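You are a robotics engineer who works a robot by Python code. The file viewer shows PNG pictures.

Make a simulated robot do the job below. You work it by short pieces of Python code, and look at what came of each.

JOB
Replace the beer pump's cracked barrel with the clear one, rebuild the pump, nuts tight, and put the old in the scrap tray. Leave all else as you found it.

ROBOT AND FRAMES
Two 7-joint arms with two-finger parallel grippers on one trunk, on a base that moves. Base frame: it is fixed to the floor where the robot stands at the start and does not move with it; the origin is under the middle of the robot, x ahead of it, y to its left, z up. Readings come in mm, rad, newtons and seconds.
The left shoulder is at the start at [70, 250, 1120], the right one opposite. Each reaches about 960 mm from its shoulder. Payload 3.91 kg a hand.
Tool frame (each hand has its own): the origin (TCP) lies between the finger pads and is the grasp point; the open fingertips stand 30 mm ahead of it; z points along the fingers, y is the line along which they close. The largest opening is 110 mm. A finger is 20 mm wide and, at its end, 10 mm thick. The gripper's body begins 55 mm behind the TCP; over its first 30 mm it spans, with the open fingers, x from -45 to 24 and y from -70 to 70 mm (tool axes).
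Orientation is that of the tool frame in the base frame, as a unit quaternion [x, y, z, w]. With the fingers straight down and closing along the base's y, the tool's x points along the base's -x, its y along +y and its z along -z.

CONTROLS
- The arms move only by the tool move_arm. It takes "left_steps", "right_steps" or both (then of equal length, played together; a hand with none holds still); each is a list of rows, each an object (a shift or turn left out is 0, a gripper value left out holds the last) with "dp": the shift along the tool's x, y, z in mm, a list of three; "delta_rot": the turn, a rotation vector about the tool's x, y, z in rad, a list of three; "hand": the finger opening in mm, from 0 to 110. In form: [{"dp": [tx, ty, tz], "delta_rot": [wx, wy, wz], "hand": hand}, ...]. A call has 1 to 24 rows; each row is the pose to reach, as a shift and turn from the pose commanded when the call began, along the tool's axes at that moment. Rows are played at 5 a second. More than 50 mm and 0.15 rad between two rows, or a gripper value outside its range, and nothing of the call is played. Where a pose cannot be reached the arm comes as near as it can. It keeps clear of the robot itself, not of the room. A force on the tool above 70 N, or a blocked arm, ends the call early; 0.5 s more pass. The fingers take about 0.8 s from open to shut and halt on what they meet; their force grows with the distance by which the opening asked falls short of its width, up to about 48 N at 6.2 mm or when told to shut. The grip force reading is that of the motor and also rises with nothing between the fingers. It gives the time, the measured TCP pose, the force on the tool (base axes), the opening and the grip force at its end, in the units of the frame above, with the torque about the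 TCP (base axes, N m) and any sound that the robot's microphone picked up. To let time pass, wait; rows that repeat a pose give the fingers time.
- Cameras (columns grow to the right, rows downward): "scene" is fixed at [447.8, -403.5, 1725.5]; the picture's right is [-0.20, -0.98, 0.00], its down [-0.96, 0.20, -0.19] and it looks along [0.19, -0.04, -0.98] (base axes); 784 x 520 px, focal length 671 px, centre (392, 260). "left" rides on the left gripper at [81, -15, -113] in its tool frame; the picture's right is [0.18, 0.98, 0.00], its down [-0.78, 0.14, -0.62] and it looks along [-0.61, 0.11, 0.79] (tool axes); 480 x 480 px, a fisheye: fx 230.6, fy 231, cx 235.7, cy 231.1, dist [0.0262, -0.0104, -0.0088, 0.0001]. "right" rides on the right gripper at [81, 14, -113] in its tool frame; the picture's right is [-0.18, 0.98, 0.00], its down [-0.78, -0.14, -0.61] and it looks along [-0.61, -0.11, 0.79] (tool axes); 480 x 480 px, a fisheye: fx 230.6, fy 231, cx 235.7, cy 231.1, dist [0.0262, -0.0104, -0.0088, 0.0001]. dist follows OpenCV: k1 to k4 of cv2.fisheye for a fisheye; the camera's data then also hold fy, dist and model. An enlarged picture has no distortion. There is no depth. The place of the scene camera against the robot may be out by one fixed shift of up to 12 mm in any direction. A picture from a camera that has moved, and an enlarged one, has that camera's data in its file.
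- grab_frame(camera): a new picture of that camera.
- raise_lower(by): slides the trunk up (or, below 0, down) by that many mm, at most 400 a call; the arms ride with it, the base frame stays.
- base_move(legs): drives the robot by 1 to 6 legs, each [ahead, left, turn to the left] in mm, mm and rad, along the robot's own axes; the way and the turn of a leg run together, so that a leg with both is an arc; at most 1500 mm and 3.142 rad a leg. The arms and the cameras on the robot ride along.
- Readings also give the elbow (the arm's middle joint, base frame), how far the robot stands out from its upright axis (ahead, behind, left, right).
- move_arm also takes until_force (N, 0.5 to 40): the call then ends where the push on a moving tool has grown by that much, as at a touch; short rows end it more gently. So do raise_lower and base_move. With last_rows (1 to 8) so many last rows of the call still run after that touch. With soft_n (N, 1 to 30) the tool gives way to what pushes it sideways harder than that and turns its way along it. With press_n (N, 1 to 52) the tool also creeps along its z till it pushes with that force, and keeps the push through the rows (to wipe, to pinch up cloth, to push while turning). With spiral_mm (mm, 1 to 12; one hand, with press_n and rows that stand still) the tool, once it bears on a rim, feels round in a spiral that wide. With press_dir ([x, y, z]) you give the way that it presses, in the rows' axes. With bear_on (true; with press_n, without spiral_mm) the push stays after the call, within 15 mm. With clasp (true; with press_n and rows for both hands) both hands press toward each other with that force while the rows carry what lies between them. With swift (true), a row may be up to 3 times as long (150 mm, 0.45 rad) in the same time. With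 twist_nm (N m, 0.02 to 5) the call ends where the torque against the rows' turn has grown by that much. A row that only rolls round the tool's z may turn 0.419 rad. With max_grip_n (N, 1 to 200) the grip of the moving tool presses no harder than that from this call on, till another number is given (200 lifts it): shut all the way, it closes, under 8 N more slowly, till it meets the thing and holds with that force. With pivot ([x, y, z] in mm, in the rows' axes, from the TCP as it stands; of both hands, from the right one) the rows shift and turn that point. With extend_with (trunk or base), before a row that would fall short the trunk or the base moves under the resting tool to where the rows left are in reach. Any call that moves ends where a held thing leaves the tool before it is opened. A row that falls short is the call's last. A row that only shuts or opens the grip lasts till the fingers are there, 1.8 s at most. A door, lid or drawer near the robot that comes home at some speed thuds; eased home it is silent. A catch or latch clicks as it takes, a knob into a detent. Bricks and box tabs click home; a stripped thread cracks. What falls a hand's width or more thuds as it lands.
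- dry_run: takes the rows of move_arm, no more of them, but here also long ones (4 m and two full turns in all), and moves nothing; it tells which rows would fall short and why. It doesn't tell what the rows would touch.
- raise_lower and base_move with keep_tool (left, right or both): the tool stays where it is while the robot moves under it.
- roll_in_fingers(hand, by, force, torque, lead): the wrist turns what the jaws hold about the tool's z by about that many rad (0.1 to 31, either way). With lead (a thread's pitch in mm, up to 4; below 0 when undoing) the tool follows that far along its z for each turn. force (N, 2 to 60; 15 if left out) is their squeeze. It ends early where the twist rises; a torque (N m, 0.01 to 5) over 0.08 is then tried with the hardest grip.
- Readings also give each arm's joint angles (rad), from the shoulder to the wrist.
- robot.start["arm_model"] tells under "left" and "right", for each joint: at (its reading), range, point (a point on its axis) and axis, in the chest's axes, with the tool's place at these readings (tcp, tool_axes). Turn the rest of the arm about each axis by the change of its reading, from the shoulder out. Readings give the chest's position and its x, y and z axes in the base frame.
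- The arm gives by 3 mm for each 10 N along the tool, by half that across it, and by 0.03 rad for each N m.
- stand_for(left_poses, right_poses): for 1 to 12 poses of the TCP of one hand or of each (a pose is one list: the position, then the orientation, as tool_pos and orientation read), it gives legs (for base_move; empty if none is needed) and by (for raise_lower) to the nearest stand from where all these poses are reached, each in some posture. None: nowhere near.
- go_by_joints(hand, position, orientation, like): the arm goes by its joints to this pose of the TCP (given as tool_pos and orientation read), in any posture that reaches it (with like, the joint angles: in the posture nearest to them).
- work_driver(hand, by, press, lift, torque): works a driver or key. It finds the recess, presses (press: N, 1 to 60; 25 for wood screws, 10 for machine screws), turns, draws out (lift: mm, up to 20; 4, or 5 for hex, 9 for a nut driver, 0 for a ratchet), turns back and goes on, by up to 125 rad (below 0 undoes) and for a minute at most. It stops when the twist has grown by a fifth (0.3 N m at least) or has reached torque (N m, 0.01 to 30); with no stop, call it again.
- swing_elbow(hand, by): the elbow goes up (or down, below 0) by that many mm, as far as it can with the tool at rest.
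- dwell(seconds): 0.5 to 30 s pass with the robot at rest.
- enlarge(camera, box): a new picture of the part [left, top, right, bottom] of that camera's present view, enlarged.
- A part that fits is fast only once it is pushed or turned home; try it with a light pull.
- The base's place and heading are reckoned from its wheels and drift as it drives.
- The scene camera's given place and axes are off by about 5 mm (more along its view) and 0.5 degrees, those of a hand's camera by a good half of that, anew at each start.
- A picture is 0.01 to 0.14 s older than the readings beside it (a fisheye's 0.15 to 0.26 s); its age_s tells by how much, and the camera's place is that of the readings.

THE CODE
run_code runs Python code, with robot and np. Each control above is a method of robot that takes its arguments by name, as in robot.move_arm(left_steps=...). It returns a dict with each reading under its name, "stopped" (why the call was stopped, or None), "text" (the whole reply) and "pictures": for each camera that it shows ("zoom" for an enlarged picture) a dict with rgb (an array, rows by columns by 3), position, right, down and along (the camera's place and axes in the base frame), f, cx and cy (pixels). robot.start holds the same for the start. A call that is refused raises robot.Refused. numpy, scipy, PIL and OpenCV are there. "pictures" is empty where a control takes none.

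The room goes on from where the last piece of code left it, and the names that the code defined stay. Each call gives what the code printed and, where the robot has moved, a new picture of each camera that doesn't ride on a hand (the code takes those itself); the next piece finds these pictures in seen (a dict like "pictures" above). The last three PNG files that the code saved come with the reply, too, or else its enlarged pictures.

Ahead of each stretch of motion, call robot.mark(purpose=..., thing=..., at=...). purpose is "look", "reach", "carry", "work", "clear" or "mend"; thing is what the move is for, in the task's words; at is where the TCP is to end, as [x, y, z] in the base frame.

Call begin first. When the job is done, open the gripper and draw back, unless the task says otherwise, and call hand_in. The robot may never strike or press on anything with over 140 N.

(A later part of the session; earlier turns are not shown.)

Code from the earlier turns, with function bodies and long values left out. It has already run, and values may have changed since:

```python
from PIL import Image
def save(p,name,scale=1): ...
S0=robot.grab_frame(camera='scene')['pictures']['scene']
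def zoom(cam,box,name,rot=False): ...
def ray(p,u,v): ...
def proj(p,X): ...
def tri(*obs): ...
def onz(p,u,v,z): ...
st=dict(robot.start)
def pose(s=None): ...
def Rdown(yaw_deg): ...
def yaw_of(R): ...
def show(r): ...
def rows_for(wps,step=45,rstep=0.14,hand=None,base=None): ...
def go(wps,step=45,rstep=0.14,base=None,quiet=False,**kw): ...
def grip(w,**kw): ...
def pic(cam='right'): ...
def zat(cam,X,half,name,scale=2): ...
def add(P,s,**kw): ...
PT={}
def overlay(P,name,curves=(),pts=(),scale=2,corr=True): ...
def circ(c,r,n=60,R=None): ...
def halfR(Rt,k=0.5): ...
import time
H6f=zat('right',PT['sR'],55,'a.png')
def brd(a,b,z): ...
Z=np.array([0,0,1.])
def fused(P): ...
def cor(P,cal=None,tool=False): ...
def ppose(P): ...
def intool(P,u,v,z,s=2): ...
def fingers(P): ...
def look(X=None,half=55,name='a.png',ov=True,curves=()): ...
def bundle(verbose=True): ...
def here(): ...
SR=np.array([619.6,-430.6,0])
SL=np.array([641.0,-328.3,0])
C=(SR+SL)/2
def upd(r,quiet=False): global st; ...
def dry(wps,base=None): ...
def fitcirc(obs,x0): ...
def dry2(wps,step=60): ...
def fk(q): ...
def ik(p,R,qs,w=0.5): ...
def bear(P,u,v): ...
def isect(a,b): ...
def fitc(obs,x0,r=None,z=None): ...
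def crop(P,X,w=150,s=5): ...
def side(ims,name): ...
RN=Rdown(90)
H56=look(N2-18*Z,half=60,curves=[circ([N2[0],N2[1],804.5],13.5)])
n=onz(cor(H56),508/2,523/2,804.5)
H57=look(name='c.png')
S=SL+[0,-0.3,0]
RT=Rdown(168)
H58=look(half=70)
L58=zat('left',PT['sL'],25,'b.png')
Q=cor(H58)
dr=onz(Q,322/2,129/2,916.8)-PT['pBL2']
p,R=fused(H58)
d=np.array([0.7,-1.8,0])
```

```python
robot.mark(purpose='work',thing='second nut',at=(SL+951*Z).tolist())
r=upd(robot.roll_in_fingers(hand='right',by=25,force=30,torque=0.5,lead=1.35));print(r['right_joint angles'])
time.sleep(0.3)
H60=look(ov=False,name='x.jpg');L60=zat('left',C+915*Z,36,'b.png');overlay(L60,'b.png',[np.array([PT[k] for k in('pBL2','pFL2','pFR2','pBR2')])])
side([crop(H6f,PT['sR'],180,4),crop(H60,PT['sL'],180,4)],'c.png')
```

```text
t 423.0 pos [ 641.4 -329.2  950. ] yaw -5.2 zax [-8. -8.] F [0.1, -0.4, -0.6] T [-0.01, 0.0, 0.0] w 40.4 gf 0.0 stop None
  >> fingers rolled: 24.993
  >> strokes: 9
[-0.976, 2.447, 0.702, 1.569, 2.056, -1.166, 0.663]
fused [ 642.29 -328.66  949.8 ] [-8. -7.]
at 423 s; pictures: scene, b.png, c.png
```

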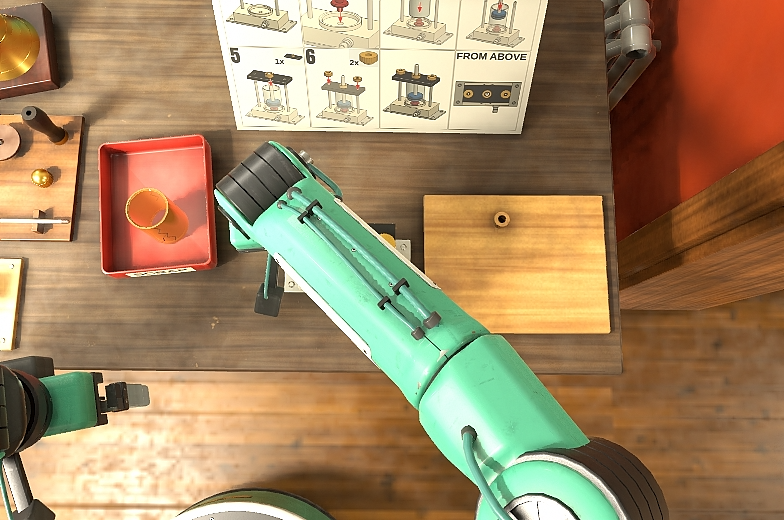

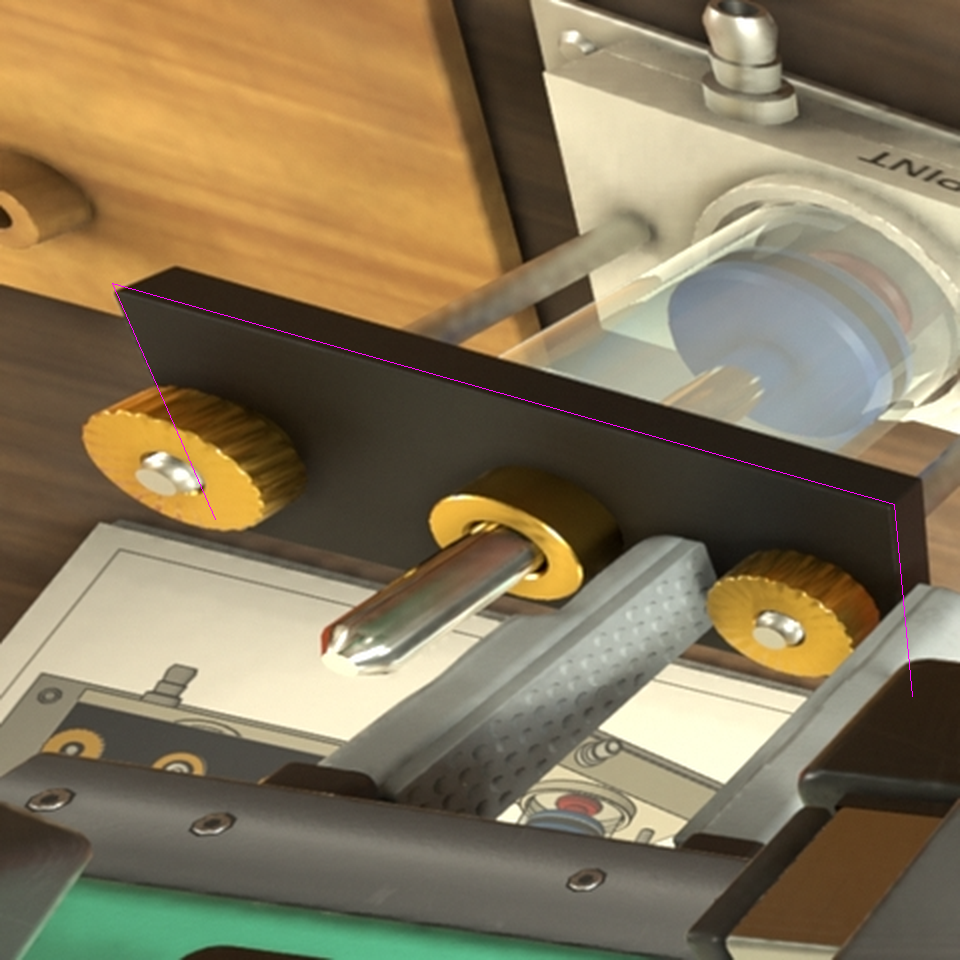

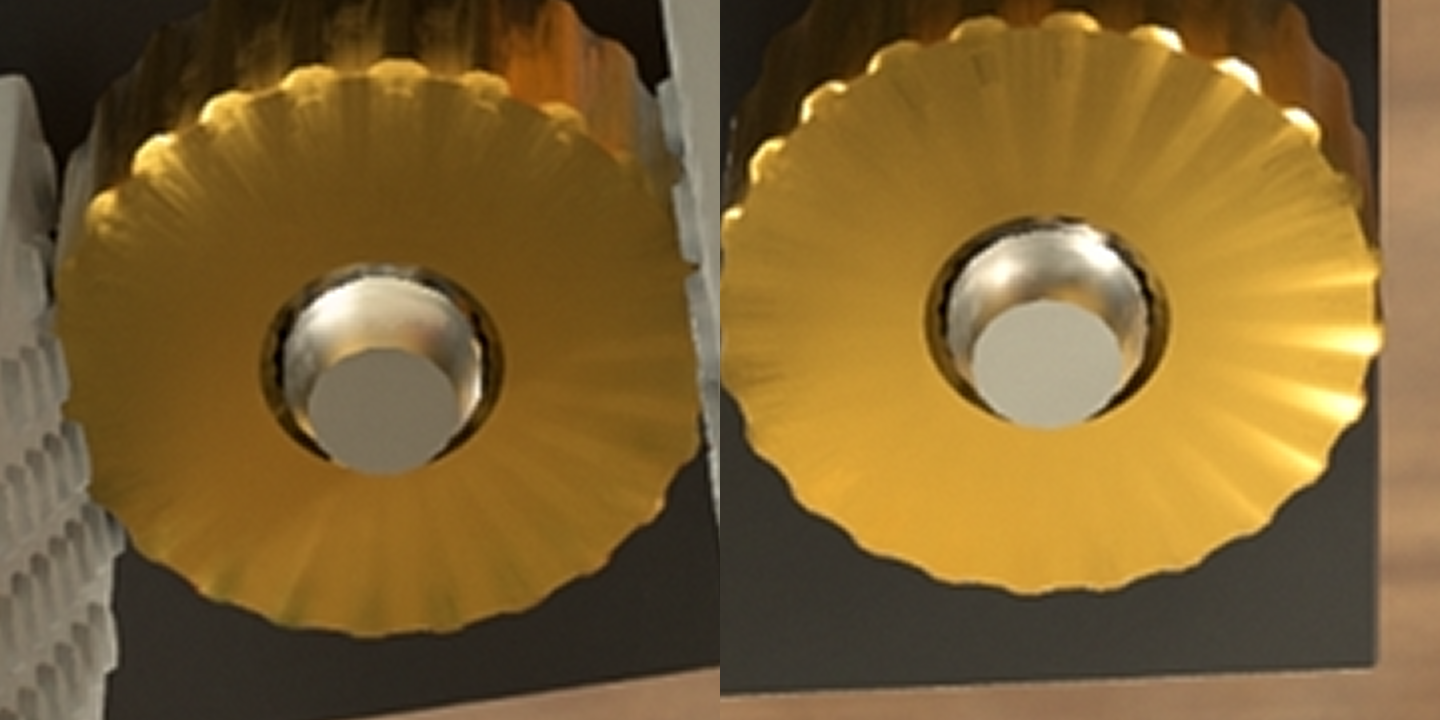

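```python
robot.mark(purpose='work',thing='second nut',at=(SL+950*Z).tolist())
r=grip(0,max_grip_n=200)
time.sleep(0.3)
H61=look(ov=False,name='x.jpg')
r=upd(robot.move_arm(right_steps=[dict(delta_rot=[0,0,0.05*i]) for i in range(1,25)],twist_nm=0.55))
time.sleep(0.3)
H62=look(ov=False,name='x.jpg')
side([crop(H61,PT['sL'],180,4),crop(H62,PT['sL'],180,4)],'c.png');print(st['right_joint angles'])
```

```text
t 423.5 pos [ 641.3 -328.6  950.4] yaw -5.2 zax [ -5. -14.] F [-1.8, 0.3, 0.9] T [-0.04, -0.01, -0.04] w 25.2 gf 48.1 stop None
fused [ 641.69 -327.68  950.16] [ -5. -13.]
t 430.6 pos [ 641.  -328.6  950.1] yaw -67.8 zax [-6. -6.] F [-1.2, -0.1, 0.8] T [0.0, -0.11, -0.04] w 25.2 gf 48.5 stop stopped in row 23 (right hand): the torque grew by the amount asked; the commanded pose is now the measured one
fused [ 641.56 -328.71  949.93] [-6. -6.]
[-0.93, 2.492, 0.607, 1.573, 2.126, -1.107, 1.724]
at 431 s; pictures: scene, c.png
```

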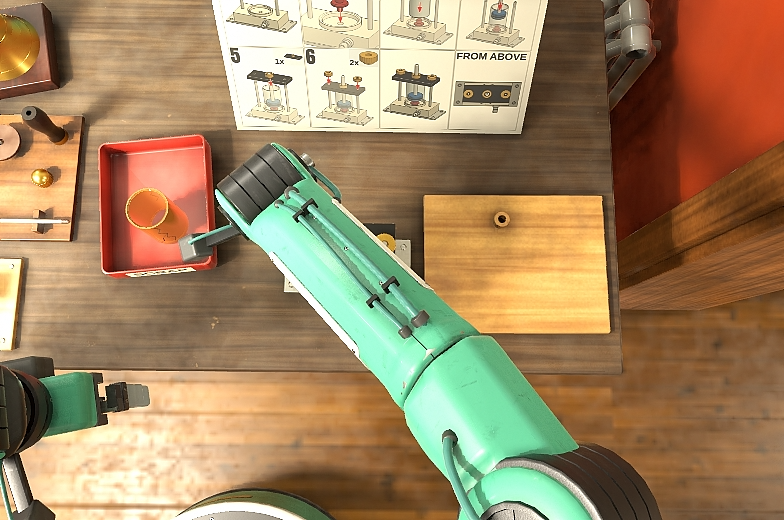

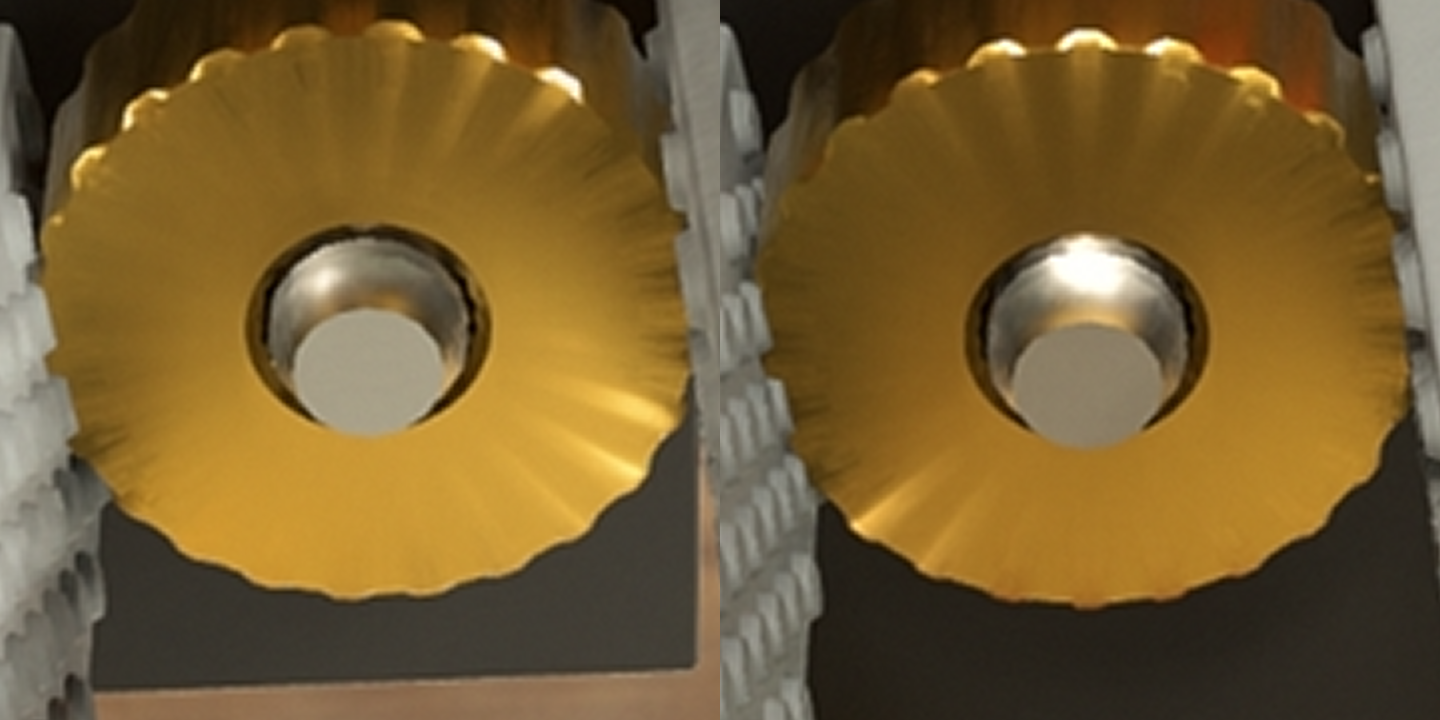

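```python
p,R=fused(H62)
robot.mark(purpose='clear',thing='second nut',at=(p+55*Z).tolist())
r=grip(40)
robot.mark(purpose='reach',thing='first nut',at=(SR+951*Z).tolist())
RT=Rdown(-12);S=np.array([619.9,-430.8,0])
r=go([(p+56*Z,Rdown(-60),None,19),(C+1018*Z,Rdown(-40)),(S+1008*Z,Rdown(-20)),(S+990*Z,RT,None,18),(S+973*Z,RT,None,9)],base=(p,R))
time.sleep(0.3)
H63=look(PT['sR'],curves=[circ(S+931.8*Z,13.5)])
```

```text
t 431.2 pos [ 641.  -328.2  949.2] yaw -67.4 zax [-3. -5.] F [-0.3, 0.2, -0.2] T [0.0, 0.0, -0.02] w 40.4 gf 0.1 stop None
t 434.0 pos [ 620.3 -432.4  973.3] yaw -11.6 zax [-2.  2.] F [0.1, 0.7, 0.1] T [-0.02, 0.02, 0.01] w 40.4 gf 0.0 stop None
fused [ 620.33 -431.41  973.9 ] [-1.  3.]
at 434 s; pictures: scene, a.png
```

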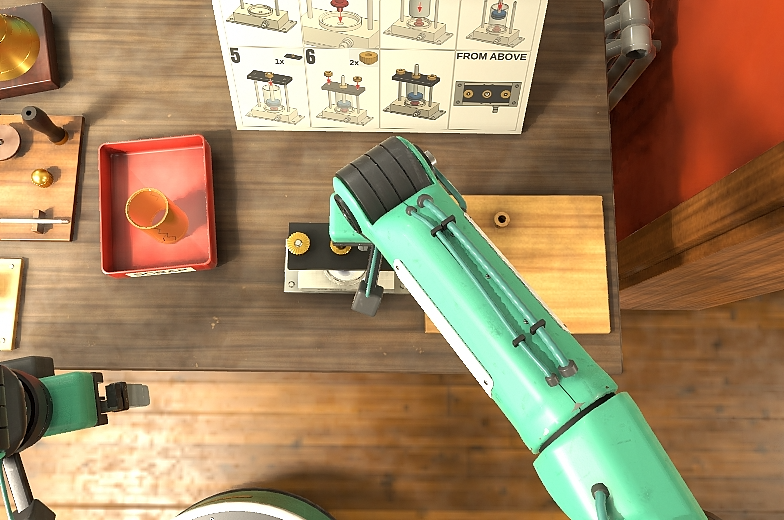

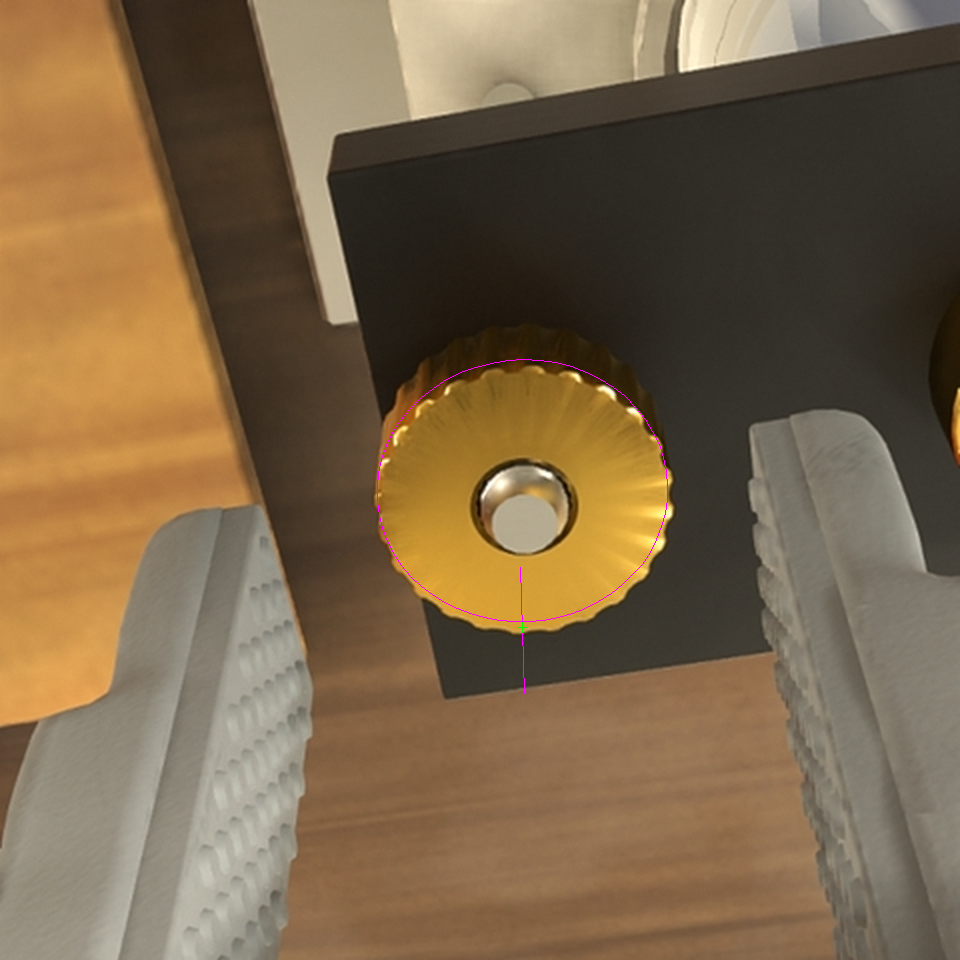

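```python
p,R=fused(H63)
r=go([([620.6,-431.0,950.5],R,None,8)],base=(p,R))
robot.mark(purpose='work',thing='first nut',at=(SR+951*Z).tolist())
r=grip(0)
time.sleep(0.3)
H64=look(ov=False,name='x.jpg')
r=upd(robot.move_arm(right_steps=[dict(delta_rot=[0,0,0.05*i]) for i in range(1,25)],twist_nm=0.55))
time.sleep(0.3)
H65=look(ov=False,name='x.jpg')
side([crop(H64,PT['sR'],180,4),crop(H65,PT['sR'],180,4)],'c.png');print(st['right_joint angles'])
```

```text
t 435.0 pos [ 620.3 -430.3  951.4] yaw -11.7 zax [0. 2.] F [0.0, 0.8, -0.4] T [-0.01, 0.05, 0.0] w 40.4 gf 0.0 stop None
t 435.6 pos [ 620.3 -430.7  951. ] yaw -11.7 zax [-2.  2.] F [-0.6, -2.9, 0.2] T [-0.01, 0.01, 0.0] w 24.9 gf 47.9 stop None
fused [ 620.98 -430.31  950.45] [-1.  1.]
t 442.5 pos [ 621.1 -432.4  948.9] yaw -53.6 zax [-3. -1.] F [-3.0, -1.1, 1.8] T [0.09, -0.01, -0.07] w 25.2 gf 48.2 stop stopped in row 16 (right hand): the torque grew by the amount asked; the commanded pose is now the measured one
fused [ 621.   -431.18  948.7 ] [-3. -0.]
[-0.894, 2.281, 0.588, 1.562, 2.032, -1.18, 1.332]
at 443 s; pictures: scene, c.png
```

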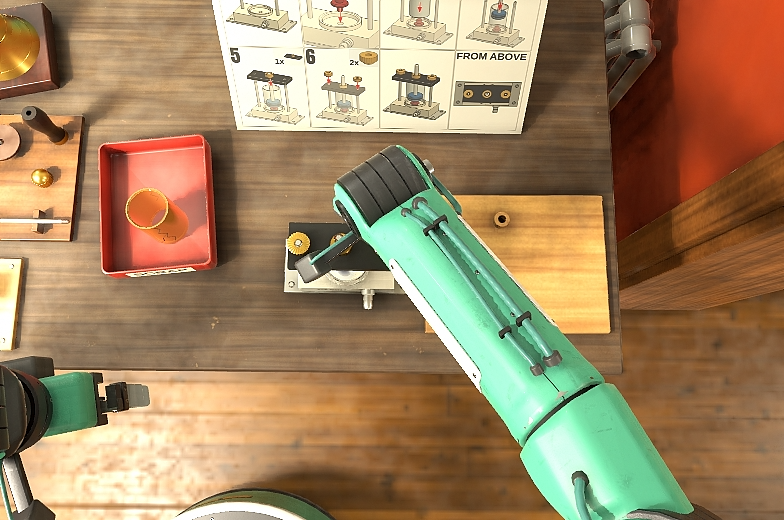

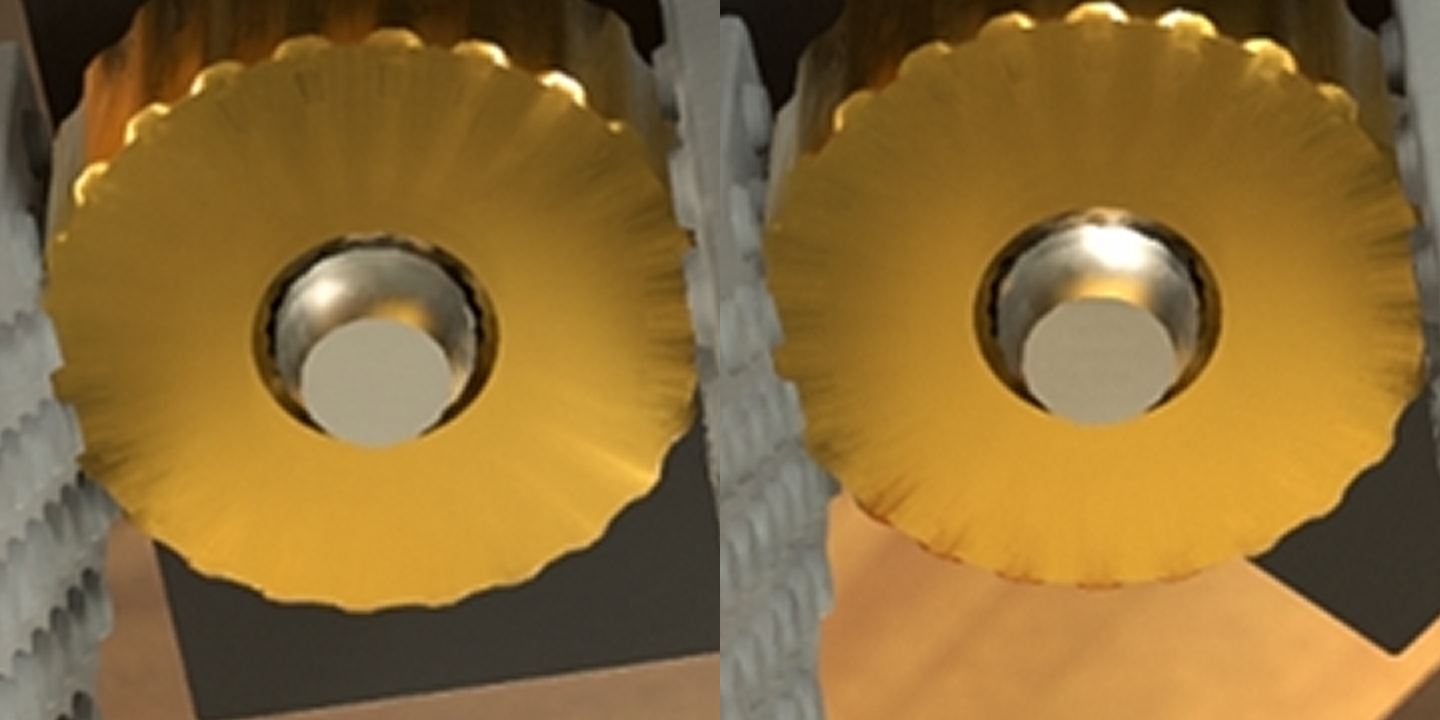

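```python
p,R=fused(H65)
robot.mark(purpose='clear',thing='pump',at=[450,-490,1080])
r=grip(40)
r=go([(p+56*Z,R,None,19),(p+[-40,-20,95],Rdown(-40),80),([450,-490,1080],Rdown(-15),80)],base=(p,R))
time.sleep(0.5)
SPf=zoom('scene',[270,200,430,320],'a.png')
Lf=zat('left',C+890*Z,45,'b.png')
Sf=pic('scene');side([Image.fromarray(np.asarray(S0['rgb']).astype(np.uint8)),Image.fromarray(np.asarray(Sf['rgb']).astype(np.uint8))],'c.png')
```

```text
t 443.1 pos [ 621.7 -431.9  949.9] yaw -53.6 zax [-4.  0.] F [-0.1, -0.1, 0.5] T [-0.03, 0.01, 0.01] w 40.1 gf 0.0 stop None
t 445.4 pos [ 447.6 -491.1 1080.6] yaw -14.9 zax [6. 3.] F [0.4, -0.1, 0.1] T [0.01, 0.0, 0.02] w 80.4 gf 0.0 stop None
at 445 s; pictures: scene, a.png, b.png, c.png
```

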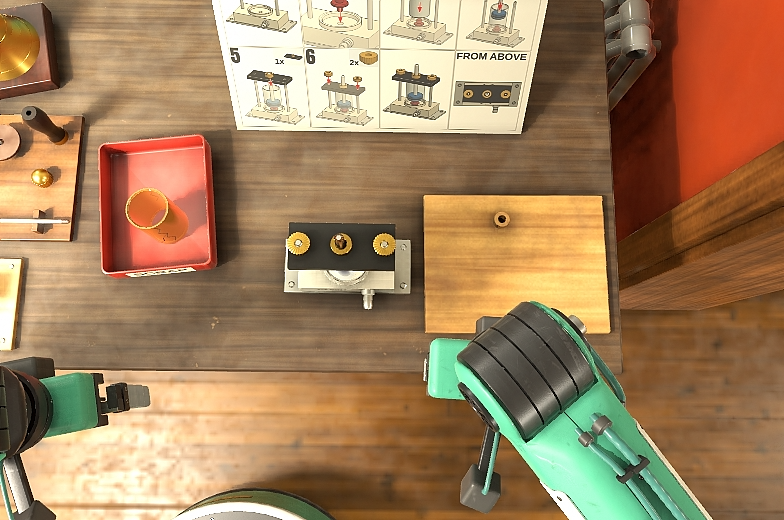

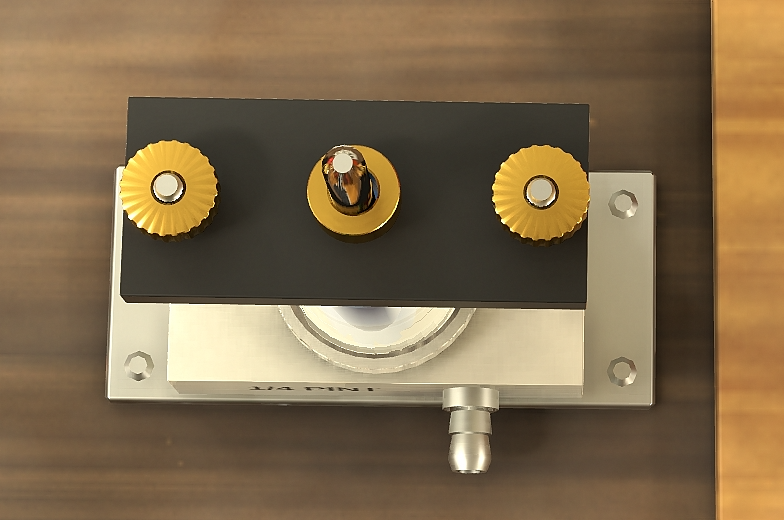

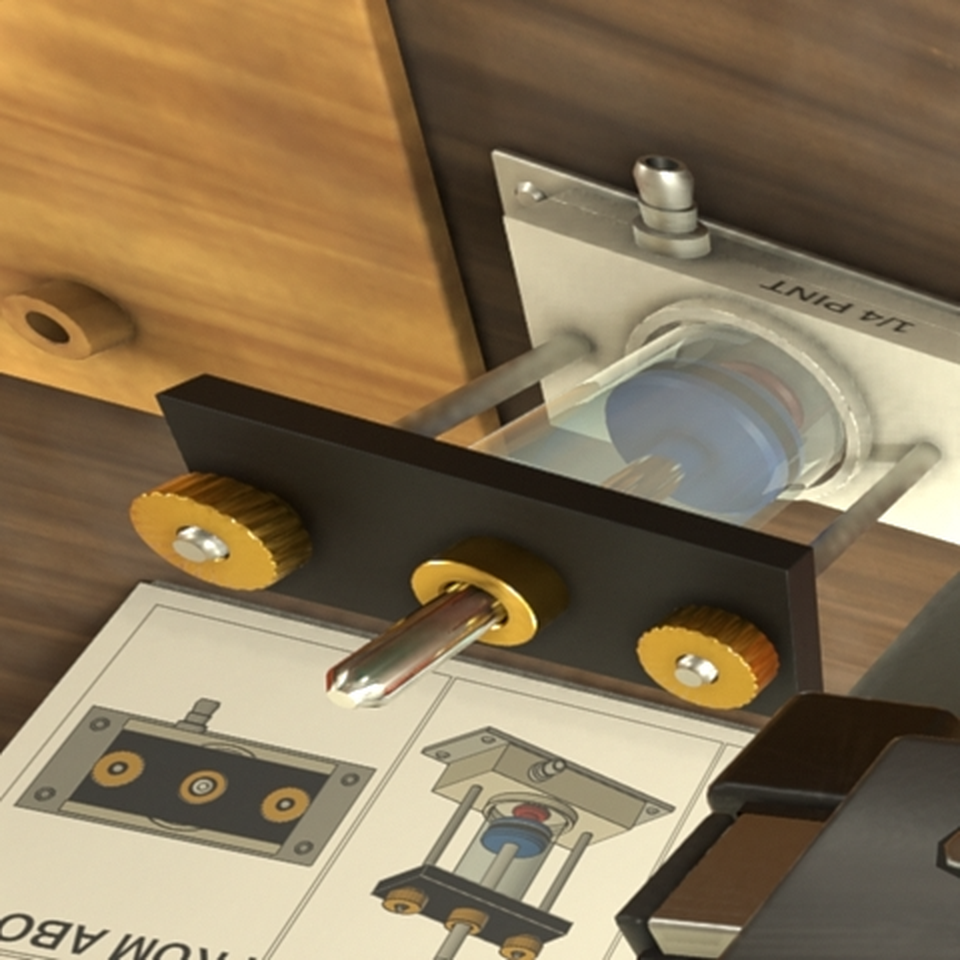

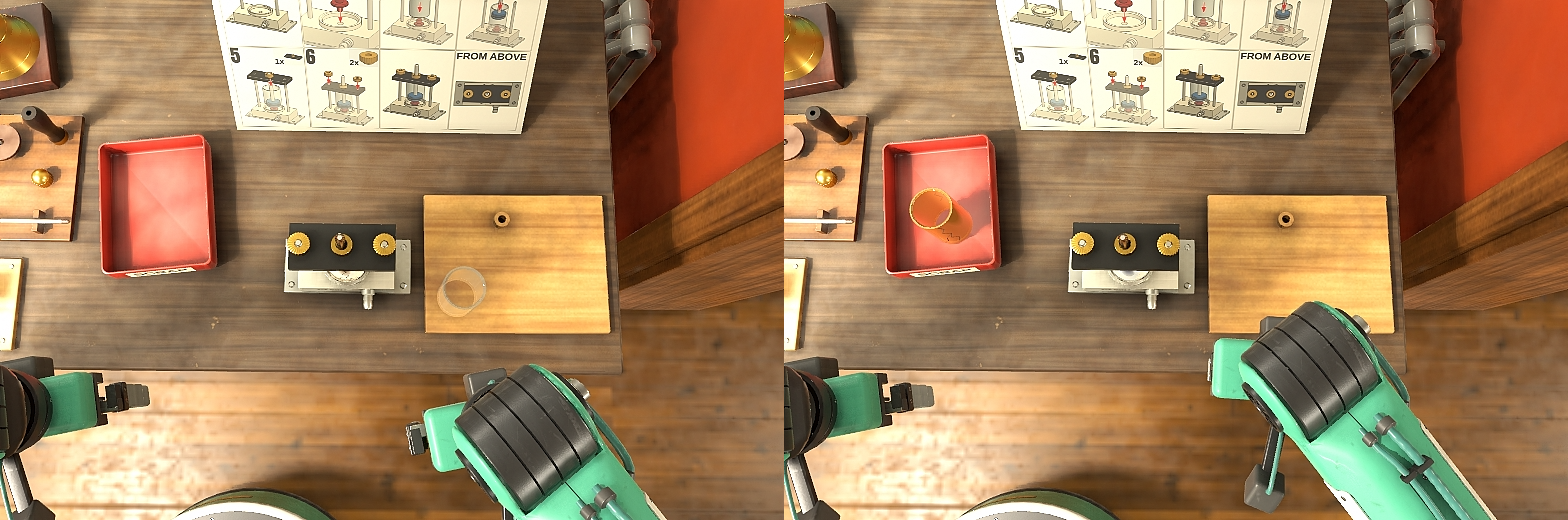

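Request:
hand_in()

```text
Handed in.
```

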